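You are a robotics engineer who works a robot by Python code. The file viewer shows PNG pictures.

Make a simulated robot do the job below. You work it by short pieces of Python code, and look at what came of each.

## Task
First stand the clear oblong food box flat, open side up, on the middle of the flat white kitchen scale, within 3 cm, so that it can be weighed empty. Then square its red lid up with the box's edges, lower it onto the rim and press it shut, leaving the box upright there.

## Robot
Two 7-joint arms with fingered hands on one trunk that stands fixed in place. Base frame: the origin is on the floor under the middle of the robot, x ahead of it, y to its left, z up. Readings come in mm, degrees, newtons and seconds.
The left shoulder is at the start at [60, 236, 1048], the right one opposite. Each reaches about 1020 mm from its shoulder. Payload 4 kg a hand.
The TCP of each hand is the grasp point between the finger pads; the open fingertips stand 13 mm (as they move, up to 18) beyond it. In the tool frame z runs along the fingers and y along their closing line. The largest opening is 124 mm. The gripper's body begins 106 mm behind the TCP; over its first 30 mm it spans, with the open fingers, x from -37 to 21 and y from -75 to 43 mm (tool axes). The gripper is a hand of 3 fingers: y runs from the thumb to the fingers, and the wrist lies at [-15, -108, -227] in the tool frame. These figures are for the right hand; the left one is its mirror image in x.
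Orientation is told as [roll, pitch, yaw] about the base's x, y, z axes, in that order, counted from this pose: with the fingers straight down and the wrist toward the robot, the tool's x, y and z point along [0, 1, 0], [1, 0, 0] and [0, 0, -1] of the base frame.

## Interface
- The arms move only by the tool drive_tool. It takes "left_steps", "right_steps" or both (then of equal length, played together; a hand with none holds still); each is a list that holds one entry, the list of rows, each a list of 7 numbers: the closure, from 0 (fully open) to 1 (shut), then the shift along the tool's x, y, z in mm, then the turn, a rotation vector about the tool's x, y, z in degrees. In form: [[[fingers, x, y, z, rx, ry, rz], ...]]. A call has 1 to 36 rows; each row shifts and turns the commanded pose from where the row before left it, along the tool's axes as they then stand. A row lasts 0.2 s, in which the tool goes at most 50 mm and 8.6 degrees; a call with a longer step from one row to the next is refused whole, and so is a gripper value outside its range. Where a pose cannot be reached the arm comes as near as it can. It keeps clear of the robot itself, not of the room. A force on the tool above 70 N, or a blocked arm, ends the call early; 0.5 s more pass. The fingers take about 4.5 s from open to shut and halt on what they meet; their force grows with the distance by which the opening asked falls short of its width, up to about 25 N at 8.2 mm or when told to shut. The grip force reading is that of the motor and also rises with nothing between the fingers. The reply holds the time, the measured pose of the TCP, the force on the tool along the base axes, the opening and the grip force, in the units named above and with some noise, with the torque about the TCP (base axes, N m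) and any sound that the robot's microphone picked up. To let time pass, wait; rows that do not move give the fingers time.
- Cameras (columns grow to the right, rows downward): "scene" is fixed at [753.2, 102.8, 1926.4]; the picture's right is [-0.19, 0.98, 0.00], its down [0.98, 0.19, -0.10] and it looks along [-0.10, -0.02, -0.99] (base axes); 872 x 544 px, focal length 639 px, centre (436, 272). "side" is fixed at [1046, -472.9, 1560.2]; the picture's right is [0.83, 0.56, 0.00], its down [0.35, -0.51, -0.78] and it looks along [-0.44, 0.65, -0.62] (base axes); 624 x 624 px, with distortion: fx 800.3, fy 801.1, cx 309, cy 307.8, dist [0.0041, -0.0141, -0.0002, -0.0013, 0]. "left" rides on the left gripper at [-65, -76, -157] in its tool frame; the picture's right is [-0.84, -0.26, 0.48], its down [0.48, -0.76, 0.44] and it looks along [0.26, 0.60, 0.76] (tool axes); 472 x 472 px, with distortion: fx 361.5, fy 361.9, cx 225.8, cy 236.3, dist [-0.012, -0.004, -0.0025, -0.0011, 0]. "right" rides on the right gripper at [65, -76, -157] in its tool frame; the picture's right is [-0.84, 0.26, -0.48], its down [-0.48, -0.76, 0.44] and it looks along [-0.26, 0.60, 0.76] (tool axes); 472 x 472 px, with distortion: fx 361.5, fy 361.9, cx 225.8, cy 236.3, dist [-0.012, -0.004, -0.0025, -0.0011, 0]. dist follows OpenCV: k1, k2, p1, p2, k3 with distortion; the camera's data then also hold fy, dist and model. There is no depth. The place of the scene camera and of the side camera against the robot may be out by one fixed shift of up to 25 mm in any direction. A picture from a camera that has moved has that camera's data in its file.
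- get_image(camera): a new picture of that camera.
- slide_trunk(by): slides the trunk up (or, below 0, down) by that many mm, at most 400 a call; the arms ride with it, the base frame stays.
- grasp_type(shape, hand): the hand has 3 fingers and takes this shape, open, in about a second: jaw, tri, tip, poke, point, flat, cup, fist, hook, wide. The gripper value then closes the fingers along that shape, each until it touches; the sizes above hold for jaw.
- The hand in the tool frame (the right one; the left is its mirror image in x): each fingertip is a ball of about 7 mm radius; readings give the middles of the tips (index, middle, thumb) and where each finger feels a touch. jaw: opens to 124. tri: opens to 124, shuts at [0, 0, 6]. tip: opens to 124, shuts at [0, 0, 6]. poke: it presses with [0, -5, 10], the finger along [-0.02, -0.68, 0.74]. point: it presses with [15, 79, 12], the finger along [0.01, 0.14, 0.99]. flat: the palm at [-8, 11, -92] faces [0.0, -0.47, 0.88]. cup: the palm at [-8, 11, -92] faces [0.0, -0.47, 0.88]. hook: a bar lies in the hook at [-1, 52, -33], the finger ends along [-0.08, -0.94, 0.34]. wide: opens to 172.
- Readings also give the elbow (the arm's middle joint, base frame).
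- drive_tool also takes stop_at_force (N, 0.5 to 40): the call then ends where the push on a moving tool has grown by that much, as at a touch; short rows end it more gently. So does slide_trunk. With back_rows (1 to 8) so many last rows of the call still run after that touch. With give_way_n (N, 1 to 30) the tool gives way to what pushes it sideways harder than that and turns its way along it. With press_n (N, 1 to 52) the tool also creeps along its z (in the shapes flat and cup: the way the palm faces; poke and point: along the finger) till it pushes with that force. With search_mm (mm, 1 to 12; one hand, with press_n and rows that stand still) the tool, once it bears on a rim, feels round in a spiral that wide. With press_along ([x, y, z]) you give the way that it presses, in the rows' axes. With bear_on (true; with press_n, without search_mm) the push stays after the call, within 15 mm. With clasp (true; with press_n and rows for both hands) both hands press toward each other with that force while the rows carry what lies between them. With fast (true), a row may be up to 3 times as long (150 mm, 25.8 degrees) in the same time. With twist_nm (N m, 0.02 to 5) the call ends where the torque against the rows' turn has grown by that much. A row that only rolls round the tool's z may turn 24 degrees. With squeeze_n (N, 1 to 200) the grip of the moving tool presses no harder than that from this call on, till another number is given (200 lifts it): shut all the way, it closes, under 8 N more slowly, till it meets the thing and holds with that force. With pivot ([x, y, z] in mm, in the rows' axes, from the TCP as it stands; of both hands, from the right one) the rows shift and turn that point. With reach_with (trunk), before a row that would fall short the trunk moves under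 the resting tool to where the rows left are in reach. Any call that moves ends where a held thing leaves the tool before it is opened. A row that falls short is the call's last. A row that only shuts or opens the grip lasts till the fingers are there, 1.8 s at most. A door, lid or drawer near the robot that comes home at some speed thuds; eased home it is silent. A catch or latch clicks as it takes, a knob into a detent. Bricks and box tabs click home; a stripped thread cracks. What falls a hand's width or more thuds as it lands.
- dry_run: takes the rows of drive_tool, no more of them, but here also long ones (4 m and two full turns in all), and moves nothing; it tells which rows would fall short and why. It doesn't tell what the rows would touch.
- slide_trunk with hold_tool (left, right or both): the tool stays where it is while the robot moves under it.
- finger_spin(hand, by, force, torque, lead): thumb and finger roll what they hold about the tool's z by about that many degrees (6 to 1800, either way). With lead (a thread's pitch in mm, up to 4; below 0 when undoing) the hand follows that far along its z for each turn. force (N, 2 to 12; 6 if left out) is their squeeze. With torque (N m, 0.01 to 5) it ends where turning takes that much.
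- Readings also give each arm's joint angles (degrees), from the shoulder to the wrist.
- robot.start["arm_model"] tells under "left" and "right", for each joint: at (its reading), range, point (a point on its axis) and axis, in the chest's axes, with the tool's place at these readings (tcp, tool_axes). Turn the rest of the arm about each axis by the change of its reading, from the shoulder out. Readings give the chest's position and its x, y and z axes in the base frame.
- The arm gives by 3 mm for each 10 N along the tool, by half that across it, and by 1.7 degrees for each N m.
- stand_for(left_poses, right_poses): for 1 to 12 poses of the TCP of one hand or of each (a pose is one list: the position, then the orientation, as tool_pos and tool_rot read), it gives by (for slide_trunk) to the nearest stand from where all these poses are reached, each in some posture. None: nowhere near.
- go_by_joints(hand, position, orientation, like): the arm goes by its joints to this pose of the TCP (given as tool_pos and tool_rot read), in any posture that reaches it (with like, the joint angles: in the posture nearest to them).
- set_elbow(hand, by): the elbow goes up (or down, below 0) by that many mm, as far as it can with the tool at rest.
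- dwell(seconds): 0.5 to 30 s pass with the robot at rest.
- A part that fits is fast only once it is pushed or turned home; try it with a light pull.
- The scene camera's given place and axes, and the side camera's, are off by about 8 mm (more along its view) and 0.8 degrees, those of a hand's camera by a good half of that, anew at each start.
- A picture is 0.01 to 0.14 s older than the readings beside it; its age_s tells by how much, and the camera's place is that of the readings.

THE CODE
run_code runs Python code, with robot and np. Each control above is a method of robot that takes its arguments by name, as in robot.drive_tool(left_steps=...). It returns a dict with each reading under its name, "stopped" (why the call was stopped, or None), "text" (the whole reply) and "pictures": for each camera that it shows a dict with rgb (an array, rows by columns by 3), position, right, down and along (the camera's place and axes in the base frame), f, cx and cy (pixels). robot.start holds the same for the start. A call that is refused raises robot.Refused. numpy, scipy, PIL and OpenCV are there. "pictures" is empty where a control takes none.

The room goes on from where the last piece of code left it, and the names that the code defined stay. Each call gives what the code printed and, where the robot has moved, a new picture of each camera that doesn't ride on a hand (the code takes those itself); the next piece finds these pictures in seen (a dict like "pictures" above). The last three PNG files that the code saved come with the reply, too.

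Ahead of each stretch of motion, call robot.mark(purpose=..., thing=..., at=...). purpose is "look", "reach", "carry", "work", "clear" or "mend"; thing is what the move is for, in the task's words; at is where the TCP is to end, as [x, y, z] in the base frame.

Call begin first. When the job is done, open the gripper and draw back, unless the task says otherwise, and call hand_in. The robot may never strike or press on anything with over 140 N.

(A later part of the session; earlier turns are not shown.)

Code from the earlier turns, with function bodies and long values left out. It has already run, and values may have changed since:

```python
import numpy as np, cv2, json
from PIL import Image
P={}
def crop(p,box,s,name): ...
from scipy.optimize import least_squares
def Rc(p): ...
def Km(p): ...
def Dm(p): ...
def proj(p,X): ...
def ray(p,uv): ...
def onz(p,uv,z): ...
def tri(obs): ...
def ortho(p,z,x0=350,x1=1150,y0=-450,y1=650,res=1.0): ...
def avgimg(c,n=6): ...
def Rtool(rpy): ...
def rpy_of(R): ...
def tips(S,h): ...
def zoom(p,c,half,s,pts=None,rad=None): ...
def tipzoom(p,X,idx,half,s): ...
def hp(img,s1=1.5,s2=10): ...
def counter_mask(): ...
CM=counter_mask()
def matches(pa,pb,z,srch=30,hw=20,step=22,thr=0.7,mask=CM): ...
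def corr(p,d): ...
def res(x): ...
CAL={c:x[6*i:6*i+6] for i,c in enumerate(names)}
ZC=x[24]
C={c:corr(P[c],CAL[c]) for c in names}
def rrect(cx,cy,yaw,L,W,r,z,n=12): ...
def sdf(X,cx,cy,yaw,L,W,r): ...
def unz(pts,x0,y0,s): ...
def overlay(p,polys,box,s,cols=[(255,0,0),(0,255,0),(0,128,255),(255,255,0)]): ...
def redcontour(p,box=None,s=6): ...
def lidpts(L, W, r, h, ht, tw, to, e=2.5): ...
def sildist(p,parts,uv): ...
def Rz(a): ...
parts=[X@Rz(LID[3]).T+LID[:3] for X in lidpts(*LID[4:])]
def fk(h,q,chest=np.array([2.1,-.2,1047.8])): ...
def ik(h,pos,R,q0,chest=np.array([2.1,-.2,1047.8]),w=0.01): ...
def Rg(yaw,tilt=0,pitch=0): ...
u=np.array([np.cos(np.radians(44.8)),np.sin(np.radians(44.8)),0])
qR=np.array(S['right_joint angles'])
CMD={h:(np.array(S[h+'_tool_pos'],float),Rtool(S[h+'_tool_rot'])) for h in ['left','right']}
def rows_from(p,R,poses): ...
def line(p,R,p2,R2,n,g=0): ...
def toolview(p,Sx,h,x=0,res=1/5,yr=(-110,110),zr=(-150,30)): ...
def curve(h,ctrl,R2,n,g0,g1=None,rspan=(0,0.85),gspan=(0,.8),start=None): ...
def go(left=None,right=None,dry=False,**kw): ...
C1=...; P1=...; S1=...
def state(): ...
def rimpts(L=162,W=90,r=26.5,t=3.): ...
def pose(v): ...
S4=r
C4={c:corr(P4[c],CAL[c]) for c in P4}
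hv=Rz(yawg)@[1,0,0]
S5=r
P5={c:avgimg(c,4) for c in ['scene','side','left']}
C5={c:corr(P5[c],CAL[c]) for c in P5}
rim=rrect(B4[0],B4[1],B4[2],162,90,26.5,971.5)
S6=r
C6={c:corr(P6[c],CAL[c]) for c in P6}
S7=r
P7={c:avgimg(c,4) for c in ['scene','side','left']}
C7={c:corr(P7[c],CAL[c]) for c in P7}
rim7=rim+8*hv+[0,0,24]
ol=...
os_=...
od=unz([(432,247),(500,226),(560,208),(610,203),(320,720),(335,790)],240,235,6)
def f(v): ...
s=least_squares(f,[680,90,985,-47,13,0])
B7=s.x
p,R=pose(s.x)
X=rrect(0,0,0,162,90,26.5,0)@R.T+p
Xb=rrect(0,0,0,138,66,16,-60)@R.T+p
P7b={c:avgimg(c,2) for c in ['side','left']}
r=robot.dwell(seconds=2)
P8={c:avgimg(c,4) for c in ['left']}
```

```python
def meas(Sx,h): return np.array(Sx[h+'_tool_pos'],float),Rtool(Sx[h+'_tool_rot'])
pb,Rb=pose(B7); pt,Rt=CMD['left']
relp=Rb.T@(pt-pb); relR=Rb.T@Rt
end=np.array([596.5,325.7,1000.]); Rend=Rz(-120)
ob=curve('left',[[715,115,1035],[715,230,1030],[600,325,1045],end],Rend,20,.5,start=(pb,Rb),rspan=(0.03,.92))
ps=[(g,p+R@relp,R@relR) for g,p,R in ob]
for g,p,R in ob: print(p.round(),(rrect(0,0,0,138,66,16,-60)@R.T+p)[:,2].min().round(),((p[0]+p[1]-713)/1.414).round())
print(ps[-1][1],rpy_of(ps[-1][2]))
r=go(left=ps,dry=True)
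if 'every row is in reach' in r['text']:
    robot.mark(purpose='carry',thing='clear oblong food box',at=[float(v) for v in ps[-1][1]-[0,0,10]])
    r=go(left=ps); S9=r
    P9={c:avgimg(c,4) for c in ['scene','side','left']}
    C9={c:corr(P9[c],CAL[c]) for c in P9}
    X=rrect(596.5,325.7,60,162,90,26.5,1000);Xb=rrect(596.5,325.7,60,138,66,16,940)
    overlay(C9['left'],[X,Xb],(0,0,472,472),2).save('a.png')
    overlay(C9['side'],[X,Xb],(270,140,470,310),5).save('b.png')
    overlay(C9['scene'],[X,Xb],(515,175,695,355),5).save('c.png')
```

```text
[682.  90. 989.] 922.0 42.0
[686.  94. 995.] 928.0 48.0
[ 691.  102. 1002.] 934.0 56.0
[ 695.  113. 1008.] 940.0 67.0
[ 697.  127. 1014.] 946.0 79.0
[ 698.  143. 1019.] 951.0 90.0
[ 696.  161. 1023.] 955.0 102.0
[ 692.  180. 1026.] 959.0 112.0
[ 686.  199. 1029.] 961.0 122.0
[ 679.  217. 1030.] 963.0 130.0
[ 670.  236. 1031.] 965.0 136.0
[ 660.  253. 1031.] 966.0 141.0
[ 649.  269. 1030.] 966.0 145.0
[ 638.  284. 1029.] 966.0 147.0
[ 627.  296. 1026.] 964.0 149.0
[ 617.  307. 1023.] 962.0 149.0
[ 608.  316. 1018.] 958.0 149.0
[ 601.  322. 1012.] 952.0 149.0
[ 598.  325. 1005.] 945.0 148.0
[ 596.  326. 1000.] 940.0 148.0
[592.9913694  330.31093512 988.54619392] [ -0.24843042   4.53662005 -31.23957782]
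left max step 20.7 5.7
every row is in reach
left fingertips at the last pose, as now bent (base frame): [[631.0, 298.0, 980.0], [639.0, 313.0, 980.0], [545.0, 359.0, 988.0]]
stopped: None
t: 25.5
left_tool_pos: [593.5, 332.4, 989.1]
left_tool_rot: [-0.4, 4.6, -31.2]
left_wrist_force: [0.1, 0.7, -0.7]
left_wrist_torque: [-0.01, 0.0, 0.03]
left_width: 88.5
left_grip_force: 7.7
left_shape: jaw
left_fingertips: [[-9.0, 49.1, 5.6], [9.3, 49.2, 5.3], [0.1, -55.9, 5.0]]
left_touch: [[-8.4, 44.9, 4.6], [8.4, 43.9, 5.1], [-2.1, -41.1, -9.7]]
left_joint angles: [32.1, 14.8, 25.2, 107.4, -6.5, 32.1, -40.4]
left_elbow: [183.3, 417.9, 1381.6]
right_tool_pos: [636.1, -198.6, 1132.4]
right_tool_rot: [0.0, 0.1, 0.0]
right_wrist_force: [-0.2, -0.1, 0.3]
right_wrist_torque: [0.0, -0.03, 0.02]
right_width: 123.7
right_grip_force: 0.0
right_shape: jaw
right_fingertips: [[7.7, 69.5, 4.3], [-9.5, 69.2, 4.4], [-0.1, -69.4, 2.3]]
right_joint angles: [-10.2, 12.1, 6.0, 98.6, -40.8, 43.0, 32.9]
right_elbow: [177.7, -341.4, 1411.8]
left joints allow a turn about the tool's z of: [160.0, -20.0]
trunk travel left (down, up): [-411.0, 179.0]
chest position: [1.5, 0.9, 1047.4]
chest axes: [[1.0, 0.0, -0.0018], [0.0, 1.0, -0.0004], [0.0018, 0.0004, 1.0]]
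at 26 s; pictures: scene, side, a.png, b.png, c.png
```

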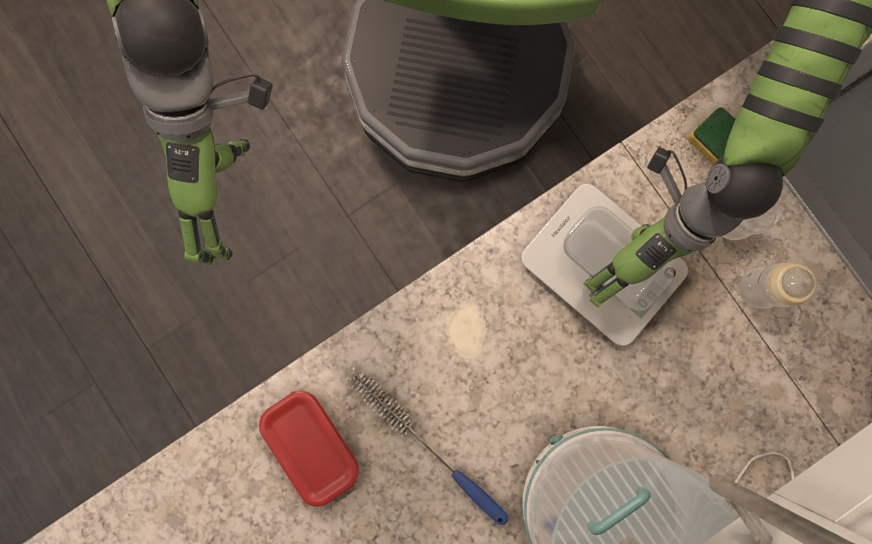

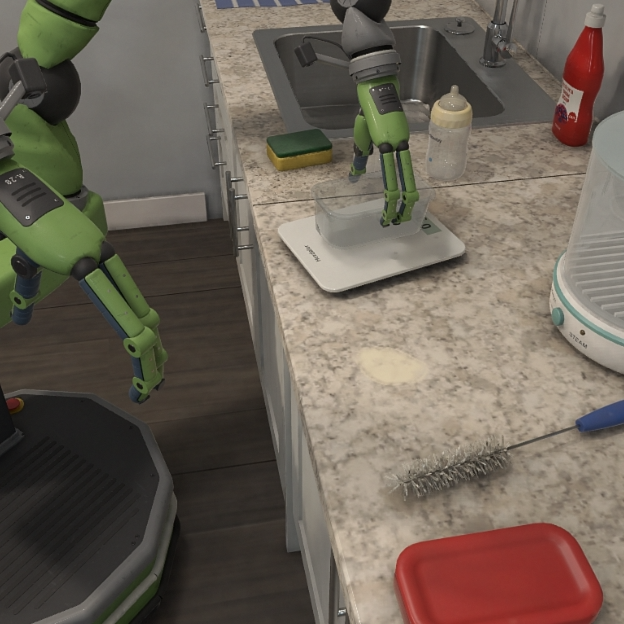

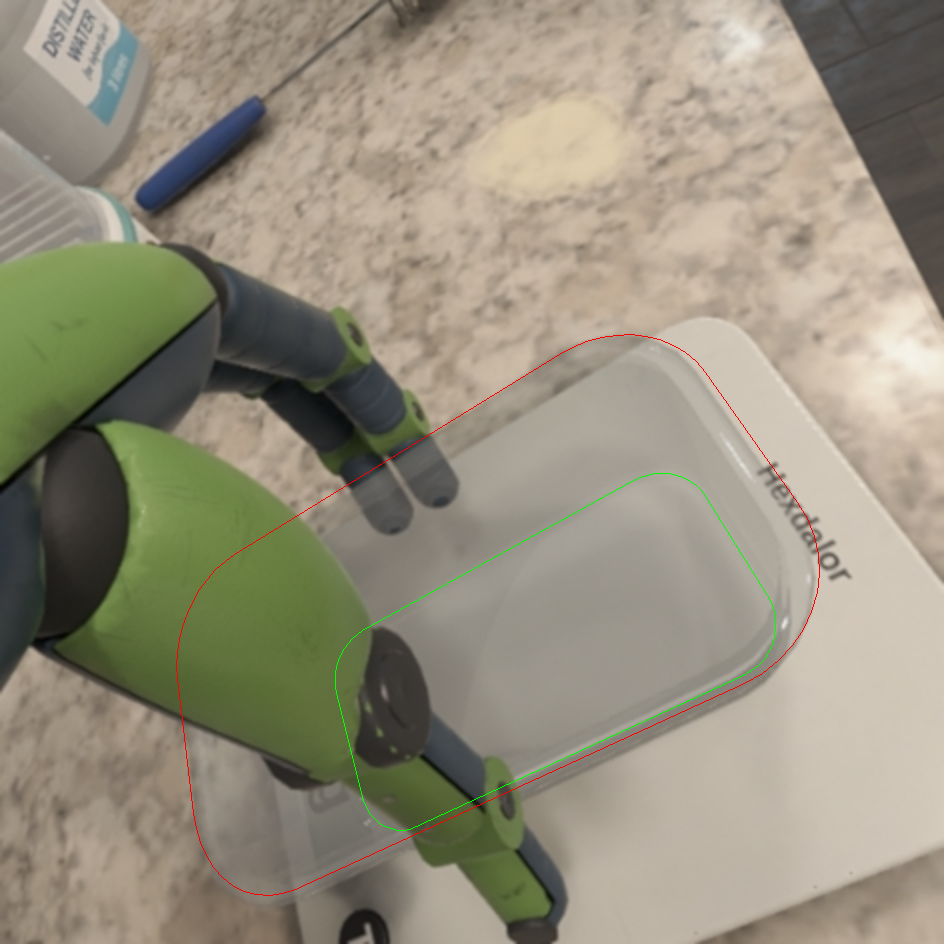

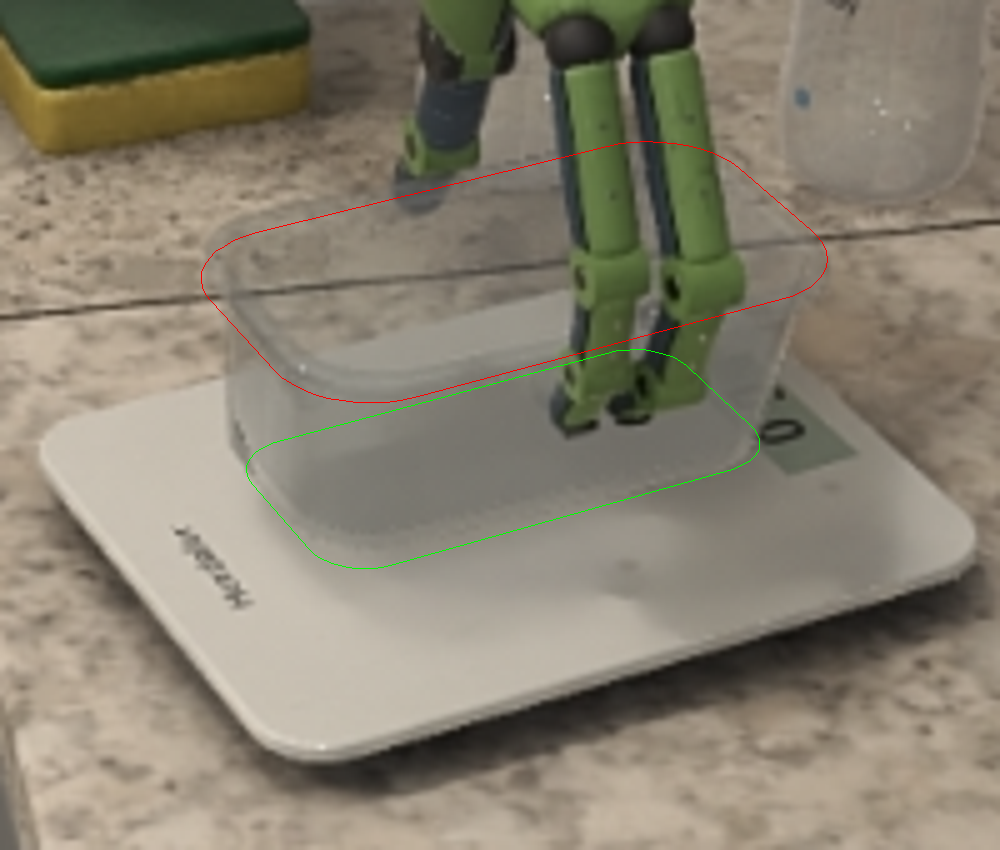

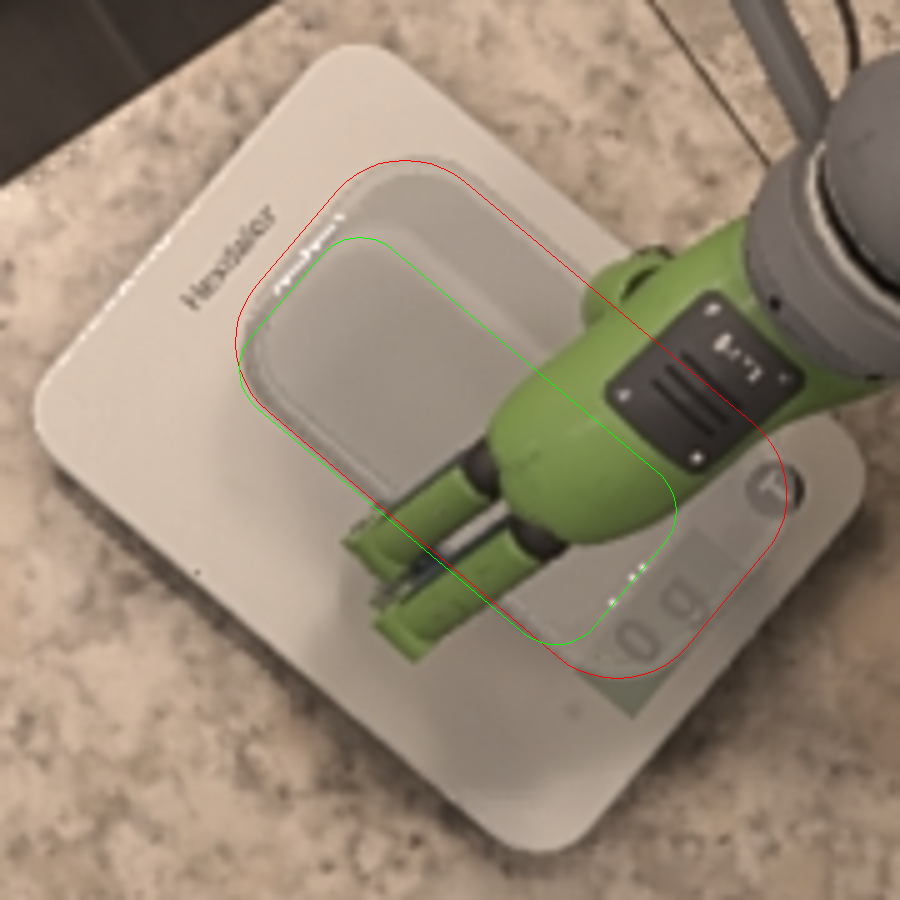

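```python
p,R=CMD['left']
robot.mark(purpose='carry',thing='clear oblong food box',at=[float(v) for v in p+[1,-1.5,-12]])
r=go(left=[(0.5,p+[1,-1.5,-d],R) for d in (3,6,8,9.5,11,12,13,14,15,16)],stop_at_force=2); S10=r
P10={c:avgimg(c,3) for c in ['scene','side']}
crop(P10['side'],(270,140,470,310),5,'b.png'); crop(P10['scene'],(515,175,695,355),5,'c.png')
```

```text
stopped: stopped in row 9 (left hand): the force on the tool changed by as much as was asked; the commanded pose now lies on the row's line, as far along as the tool got
t: 27.8
left_tool_pos: [593.9, 329.7, 976.4]
left_tool_rot: [-0.4, 4.5, -31.2]
left_wrist_force: [-0.6, -1.2, 1.1]
left_wrist_torque: [0.0, -0.05, -0.03]
left_width: 88.7
left_grip_force: 7.6
left_shape: jaw
left_fingertips: [[-9.0, 49.1, 5.6], [8.2, 49.0, 4.3], [0.1, -55.9, 5.0]]
left_touch: [[-7.6, 45.5, 4.1], [8.8, 43.9, 5.1], [-0.2, -41.3, -10.0]]
left_joint angles: [31.9, 15.9, 24.8, 108.0, -7.1, 30.5, -40.2]
left_elbow: [190.3, 421.0, 1375.8]
right_tool_pos: [636.1, -198.7, 1132.3]
right_tool_rot: [0.0, 0.1, 0.0]
right_wrist_force: [0.1, -0.6, 0.2]
right_wrist_torque: [0.02, 0.04, -0.02]
right_width: 123.7
right_grip_force: 0.0
right_shape: jaw
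right_fingertips: [[7.7, 69.5, 4.3], [-9.5, 69.2, 4.4], [-0.1, -69.4, 2.3]]
right_joint angles: [-10.2, 12.2, 6.0, 98.6, -40.8, 43.0, 32.9]
right_elbow: [177.7, -341.4, 1411.8]
left joints allow a turn about the tool's z of: [160.0, -20.0]
trunk travel left (down, up): [-411.0, 179.0]
chest position: [1.4, 0.9, 1047.4]
chest axes: [[1.0, 0.0, -0.0017], [0.0, 1.0, -0.0003], [0.0017, 0.0003, 1.0]]
stopped in row 9 (left hand): the force on the tool changed by as much as was asked; the commanded pose now lies on the row's line, as far along as the tool got
at 28 s; pictures: scene, side, b.png, c.png
```

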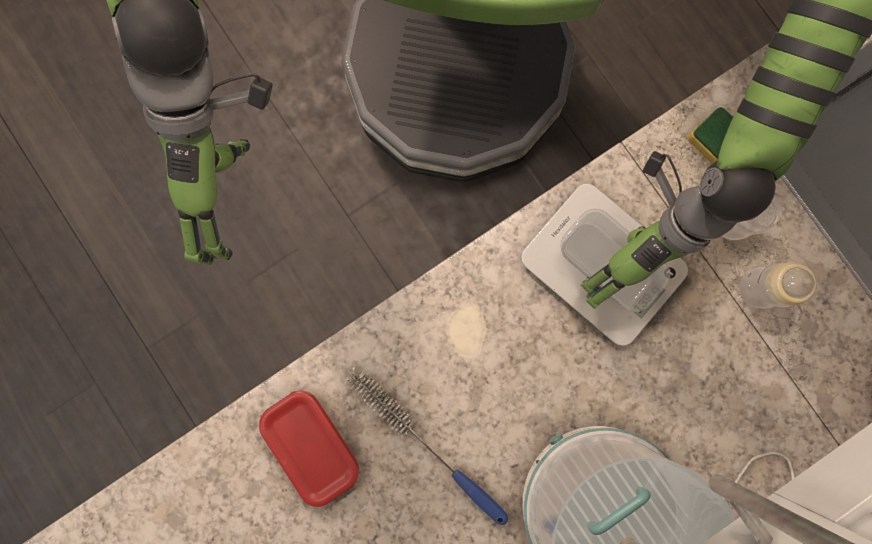

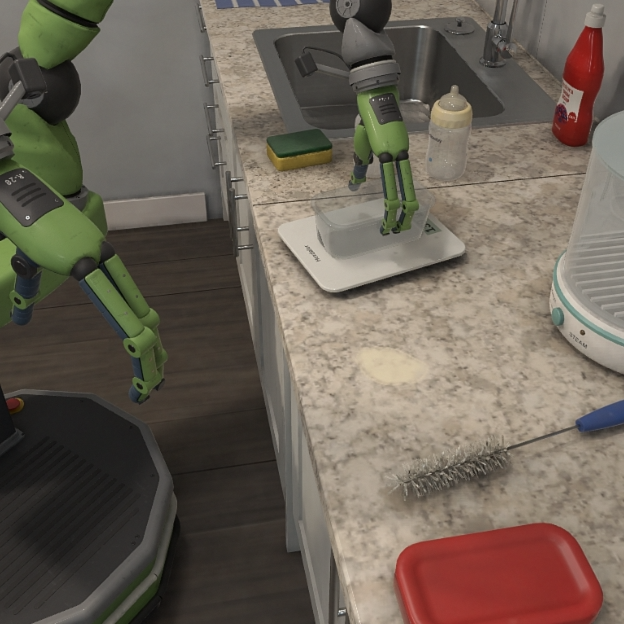

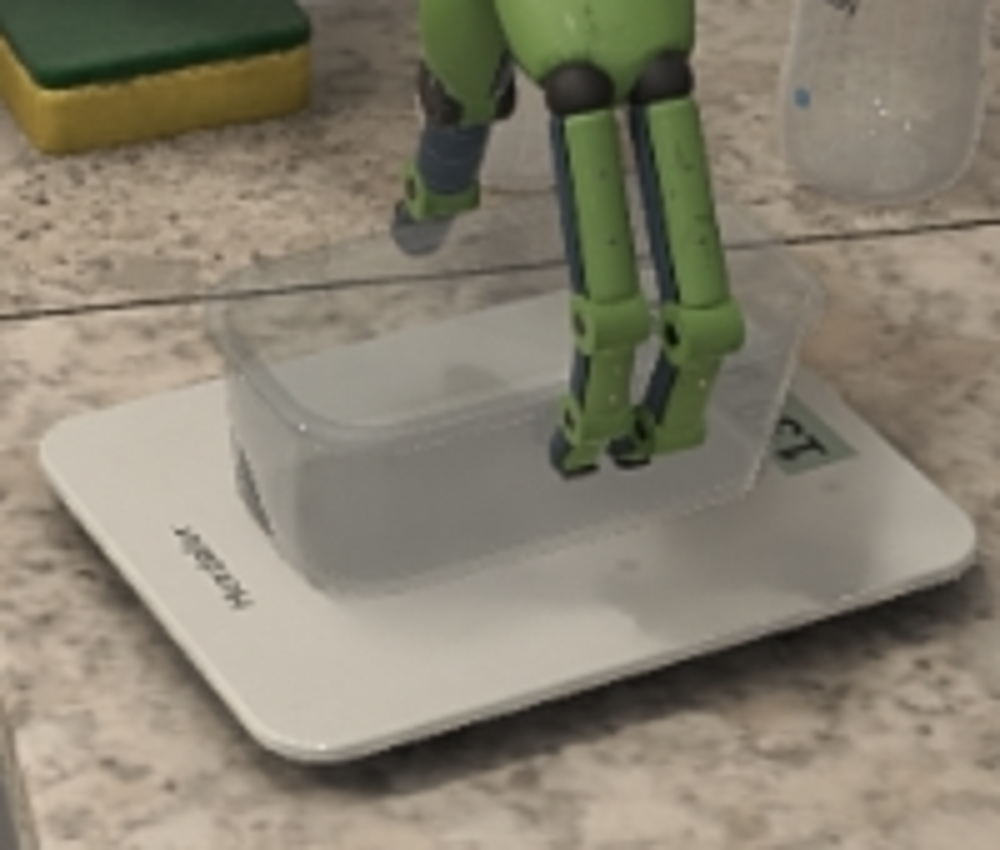

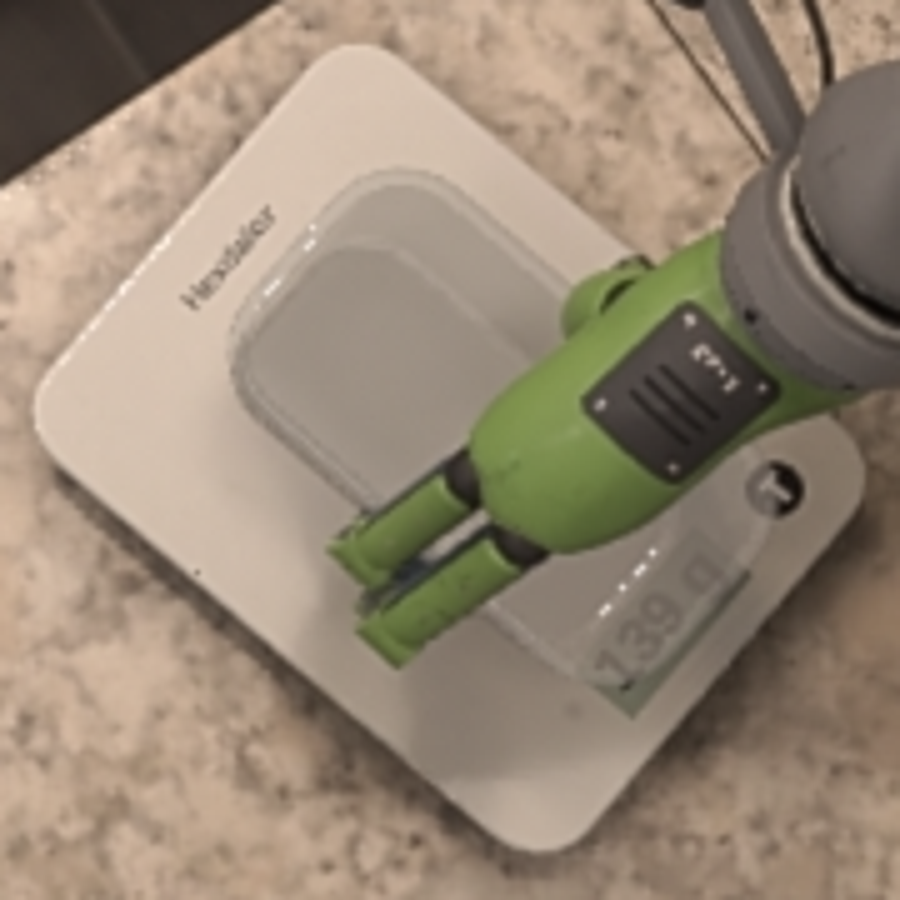

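```python
Rl=Rg(-45.2,25,-5); pl=np.array([961.5,-71.5,929])-10*u
park=np.array([400,560,1160.]); Rp=Rg(-35)
p,R=CMD['left']
psL=curve('left',[p+[0,0,110],p+[-20,20,175],park],Rp,16,0.05,0.05,rspan=(.2,1))
hov=pl+[0,0,48]
psR=curve('right',[[800,-140,1120],hov+[-35,-12,70],hov],Rl,16,0,0.05)
r1=go(left=psL,right=psR,dry=True)
r2=go(right=psR+line(hov,Rl,pl,Rl,3),dry=True)
print(ik('right',pl,Rl,qR),ik('right',hov,Rl,qR))
if 'every row is in reach' in r1['text'] and 'every row is in reach' in r2['text']:
    robot.mark(purpose='clear',thing='clear oblong food box',at=[float(v) for v in park])
    r=go(left=[(0.05,p,R)])
    print(r['left_width'])
```

```text
left max step 34.8 0.6
right max step 33.2 5.1
every row is in reach
left fingertips at the last pose, as now bent (base frame): [[435.0, 524.0, 1156.0], [445.0, 538.0, 1156.0], [354.0, 591.0, 1156.0]]
right fingertips at the last pose, as now bent (base frame): [[1009.0, -121.0, 983.0], [999.0, -133.0, 975.0], [906.0, -30.0, 970.0]]
right max step 33.2 5.1
every row is in reach
right fingertips at the last pose, as now bent (base frame): [[1009.0, -121.0, 935.0], [999.0, -133.0, 928.0], [906.0, -30.0, 922.0]]
(array([-18.45955726,  71.06233643, -13.72772452,  39.03250628,
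       -46.7798784 ,  39.73056281,  91.29875452]), np.float64(0.004064317270779896)) (array([-18.3266821 ,  69.36236249, -10.53102841,  34.99335178,
       -46.20115417,  44.73781943,  86.72909247]), np.float64(0.005516003716904583))
stopped: None
t: 30.0
left_tool_pos: [591.8, 330.0, 977.4]
left_tool_rot: [-0.4, 4.6, -31.2]
left_wrist_force: [1.1, 0.2, 0.0]
left_mean force: [-0.01, -0.04, -0.05]
left_wrist_torque: [0.0, -0.02, -0.02]
left_width: 117.0
left_grip_force: 0.1
left_shape: jaw
left_fingertips: [[-8.5, 65.3, 5.2], [9.8, 66.7, 5.0], [0.2, -67.9, 2.4]]
left_joint angles: [31.8, 15.8, 24.7, 108.1, -7.2, 30.5, -40.0]
left_elbow: [189.3, 419.7, 1380.1]
right_tool_pos: [636.1, -198.7, 1132.4]
right_tool_rot: [0.0, 0.1, 0.0]
right_wrist_force: [-0.9, 0.1, -0.2]
right_mean force: [-0.1, -0.08, 0.05]
right_wrist_torque: [0.02, 0.0, 0.03]
right_width: 123.7
right_grip_force: 0.0
right_shape: jaw
right_fingertips: [[7.7, 69.5, 4.3], [-9.5, 69.2, 4.4], [-0.1, -69.4, 2.3]]
right_joint angles: [-10.2, 12.1, 6.0, 98.6, -40.8, 43.0, 32.9]
right_elbow: [177.7, -341.4, 1411.8]
left joints allow a turn about the tool's z of: [160.0, -20.0]
trunk travel left (down, up): [-411.0, 179.0]
chest position: [1.5, 0.9, 1047.4]
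chest axes: [[1.0, 0.0, -0.0018], [0.0, 1.0, -0.0004], [0.0018, 0.0004, 1.0]]
117.0
at 30 s; pictures: scene, side
```

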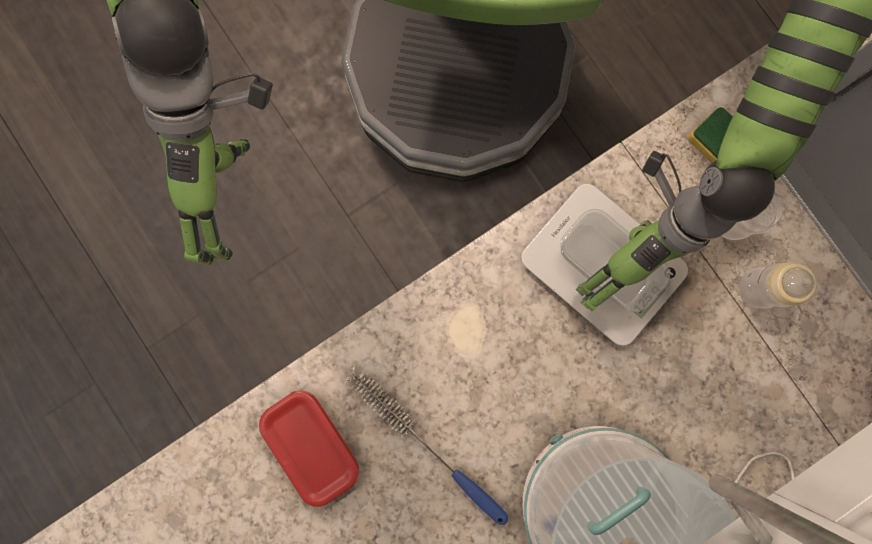

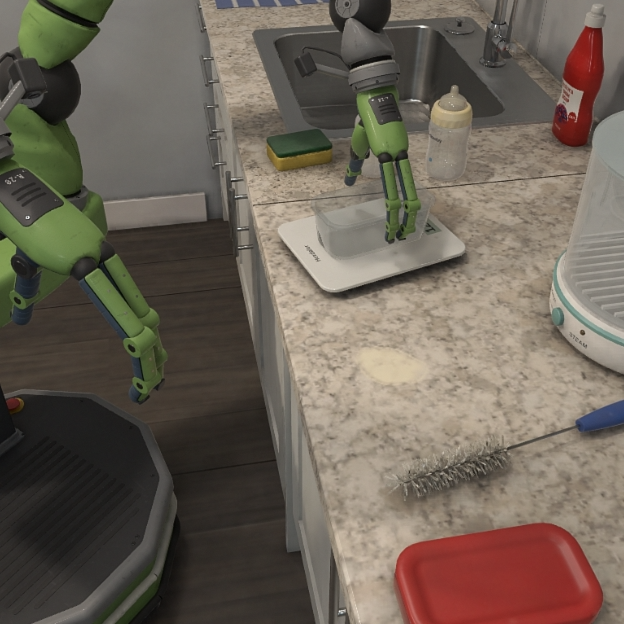

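```python
S11=r; P11={'left':avgimg('left',4)}
robot.mark(purpose='clear',thing='clear oblong food box',at=[float(v) for v in park])
r=go(left=curve('left',[p+[0,0,110],p+[-20,20,175],park],Rp,13,0.05,0.05,rspan=(.2,1)))
S12=r
P12={c:avgimg(c,6) for c in ['scene','side','left']}
if not r['stopped']:
    robot.mark(purpose='reach',thing='red lid',at=[float(v) for v in pl])
    r=go(right=curve('right',[[800,-140,1120],hov+[-35,-12,70],hov],Rl,14,0,0.05)); S13=r
    P13={c:avgimg(c,6) for c in ['scene','side','right']}
    C13={c:corr(P13[c],CAL[c]) for c in P13}
    overlay(C13['right'],parts,(0,0,472,472),2).save('a.png')
C12={c:corr(P12[c],CAL[c]) for c in P12}
X=rrect(596.5,325.7,60,162,90,26.5,990);Xb=rrect(596.5,325.7,60,138,66,16,930)
overlay(C12['left'],[X,Xb],(0,0,472,472),2).save('b.png')
overlay(C12['scene'],[],(540,195,690,335),7).save('c.png')
```

```text
stopped: None
t: 33.2
left_tool_pos: [401.2, 559.6, 1161.6]
left_tool_rot: [0.0, 0.1, -35.1]
left_wrist_force: [0.0, 0.2, -0.9]
left_wrist_torque: [0.01, 0.0, -0.01]
left_width: 117.0
left_grip_force: 0.1
left_shape: jaw
left_fingertips: [[-8.5, 65.3, 5.2], [9.8, 66.7, 5.0], [0.2, -67.9, 2.4]]
left_joint angles: [48.7, -6.2, 3.6, 93.5, 23.9, 74.4, -88.2]
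left_elbow: [58.7, 365.6, 1426.2]
right_tool_pos: [636.2, -198.4, 1132.4]
right_tool_rot: [0.0, 0.1, 0.0]
right_wrist_force: [0.4, -0.1, 0.9]
right_wrist_torque: [-0.05, 0.0, -0.05]
right_width: 123.7
right_grip_force: 0.1
right_shape: jaw
right_fingertips: [[7.7, 69.5, 4.3], [-9.5, 69.2, 4.4], [-0.1, -69.4, 2.3]]
right_joint angles: [-10.2, 12.2, 6.0, 98.5, -40.8, 43.0, 32.9]
right_elbow: [177.0, -340.8, 1415.1]
left joints allow a turn about the tool's z of: [70.0, -180.0]
trunk travel left (down, up): [-411.0, 179.0]
chest position: [2.2, 0.9, 1048.0]
chest axes: [[1.0, 0.0, -0.0013], [0.0, 1.0, -0.0006], [0.0013, 0.0006, 1.0]]
stopped: None
t: 37.2
left_tool_pos: [399.9, 560.3, 1161.2]
left_tool_rot: [0.0, 0.1, -35.1]
left_wrist_force: [0.4, -0.4, 0.1]
left_wrist_torque: [0.02, -0.01, -0.02]
left_width: 117.0
left_grip_force: 0.0
left_shape: jaw
left_fingertips: [[-8.5, 65.3, 5.2], [9.8, 66.7, 5.0], [0.2, -67.9, 2.4]]
left_joint angles: [48.7, -6.4, 3.5, 93.6, 23.9, 74.4, -88.3]
left_elbow: [55.2, 368.6, 1422.8]
right_tool_pos: [954.2, -78.5, 978.6]
right_tool_rot: [24.9, -5.2, -45.1]
right_wrist_force: [-0.1, 0.8, 0.0]
right_wrist_torque: [0.0, -0.01, 0.01]
right_width: 114.0
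right_grip_force: 0.0
right_shape: jaw
right_fingertips: [[8.4, 65.5, 5.2], [-8.5, 67.1, 5.3], [-1.0, -66.7, 2.4]]
right_joint angles: [-18.4, 68.6, -10.3, 36.1, -46.9, 44.5, 87.3]
right_elbow: [428.6, -163.6, 1191.0]
right joints allow a turn about the tool's z of: [10.0, -90.0]
trunk travel left (down, up): [-411.0, 179.0]
chest position: [2.6, 2.1, 1048.1]
chest axes: [[1.0, 0.0, -0.0021], [0.0, 1.0, -0.0011], [0.0021, 0.0011, 1.0]]
at 37 s; pictures: scene, side, a.png, b.png, c.png
```

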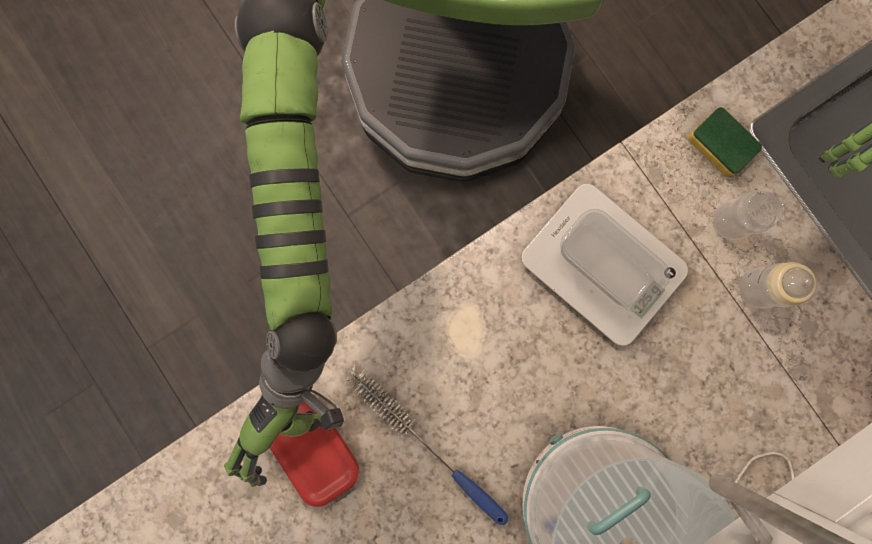

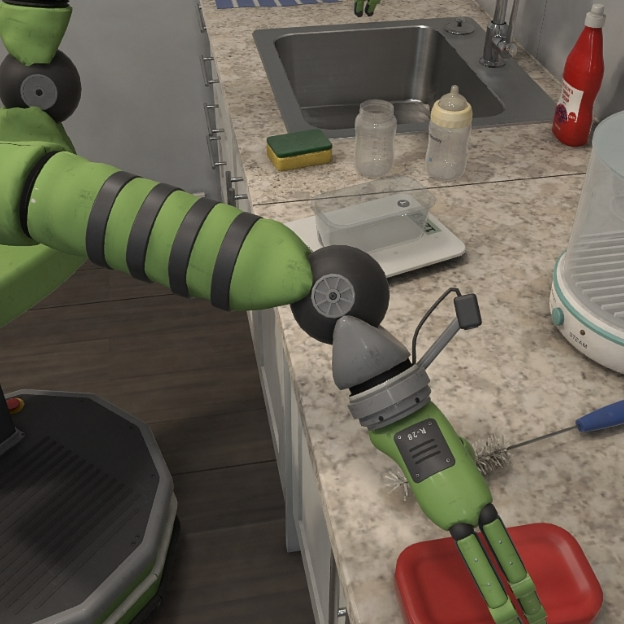

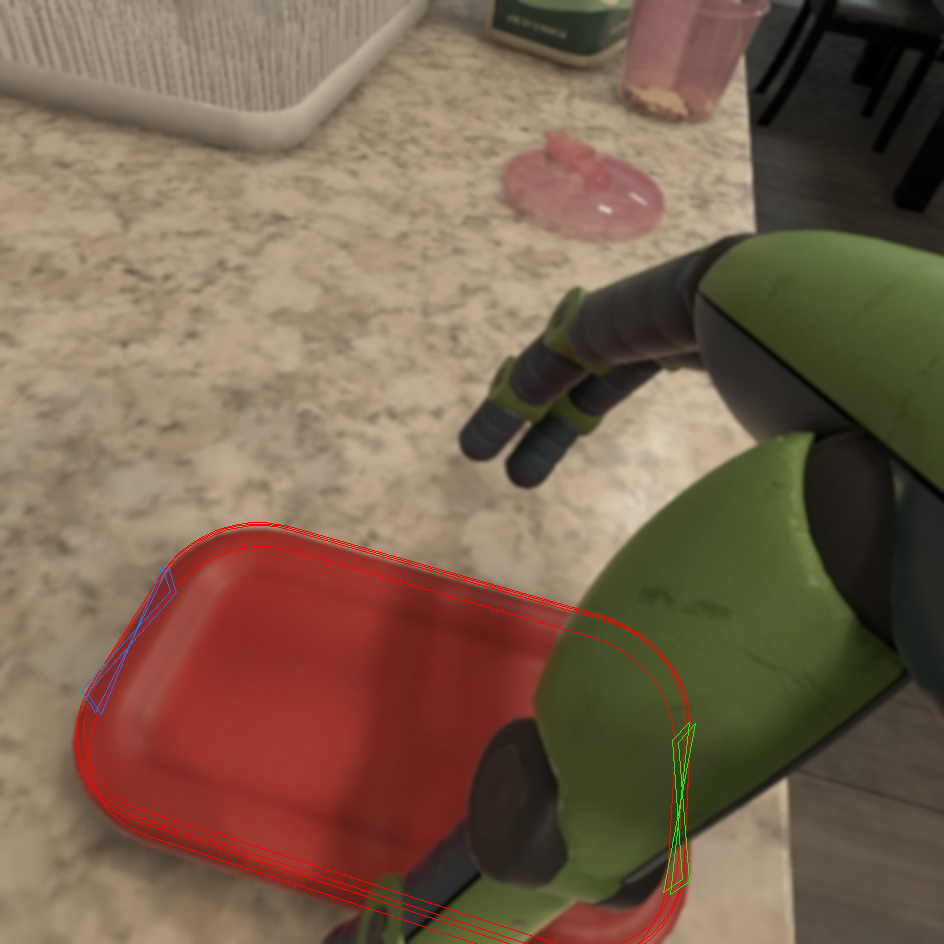

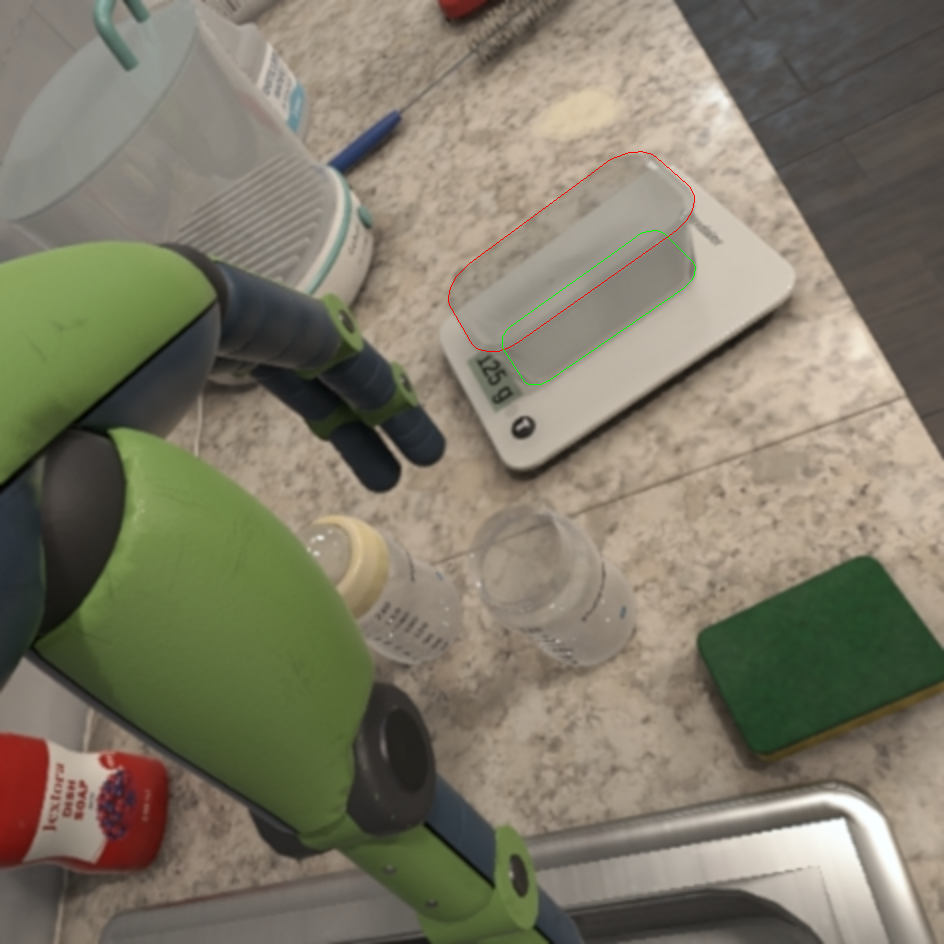

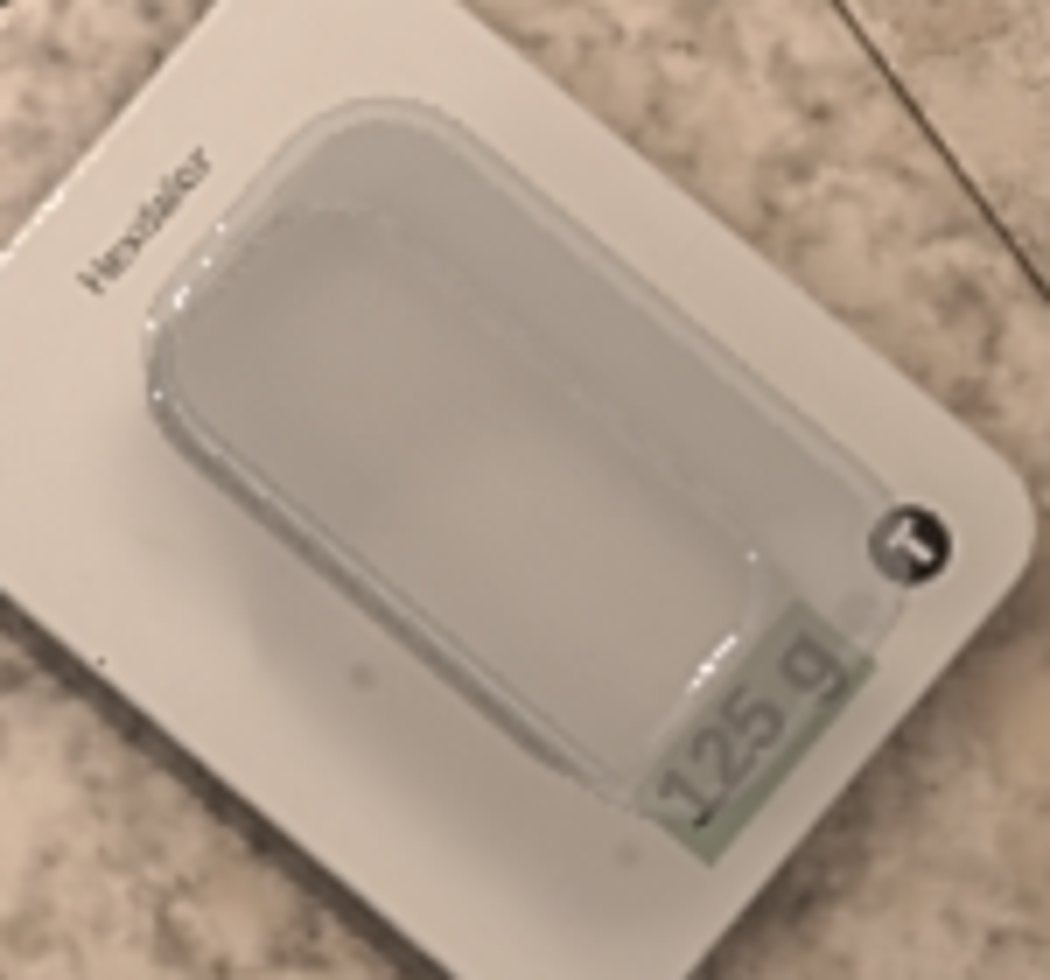

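```python
CM2=CM.copy()
views=[('left',P['left']),('right',P['right']),('left',P1['left']),('left',P5['left']),('left',P9['left']),('left',P12['left']),('right',P13['right']),('side',P['side'])]
MM=[]
for c,p in views:
    m=matches(C['scene'],corr(p,CAL[c]),ZC,srch=9,hw=16,step=16,thr=0.75); MM.append(m); print(c,len(m))
T=[]
for (p,Sx,h) in [(C13['scene'],S13,'right'),(C1['side'],S1,'left'),(C5['side'],S5,'left'),(C4['side'],S4,'left')]:
    X=tips(Sx,h); T.append(np.hstack([tipzoom(p,X,[0,1],20,11),tipzoom(p,X,[2],20,11)])); print(proj(p,X).round(1).tolist())
Image.fromarray(np.vstack([np.hstack(T[:2]),np.hstack(T[2:])])).save('t.png')
Image.fromarray(np.hstack([tipzoom(C13['right'],tips(S13,'right'),[0,1],40,9),tipzoom(C4['left'],tips(S4,'left'),[2],40,9)])).save('u.png')
print(proj(C13['right'],tips(S13,'right')),proj(C4['left'],tips(S4,'left')))
crop(P12['left'],(205,0,265,30),16,'v.png')
```

```text
left 156
right 66
left 64
left 121
left 72
left 163
right 11
side 219
[[262.8, 479.1], [257.2, 470.0], [337.0, 420.5]]
[[392.8, 333.2], [388.5, 322.6], [277.8, 339.4]]
[[388.3, 294.0], [385.0, 284.4], [262.7, 318.0]]
[[394.0, 322.1], [389.9, 313.1], [335.7, 326.6]]
[[237.66402139 218.40994379]
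 [261.02096479 230.38488802]
 [178.13891111 479.52351428]] [[227.33944743 266.46357636]
 [203.52212573 280.38567012]
 [255.11205461 389.49732199]]
at 37 s; pictures: t.png, u.png, v.png
```

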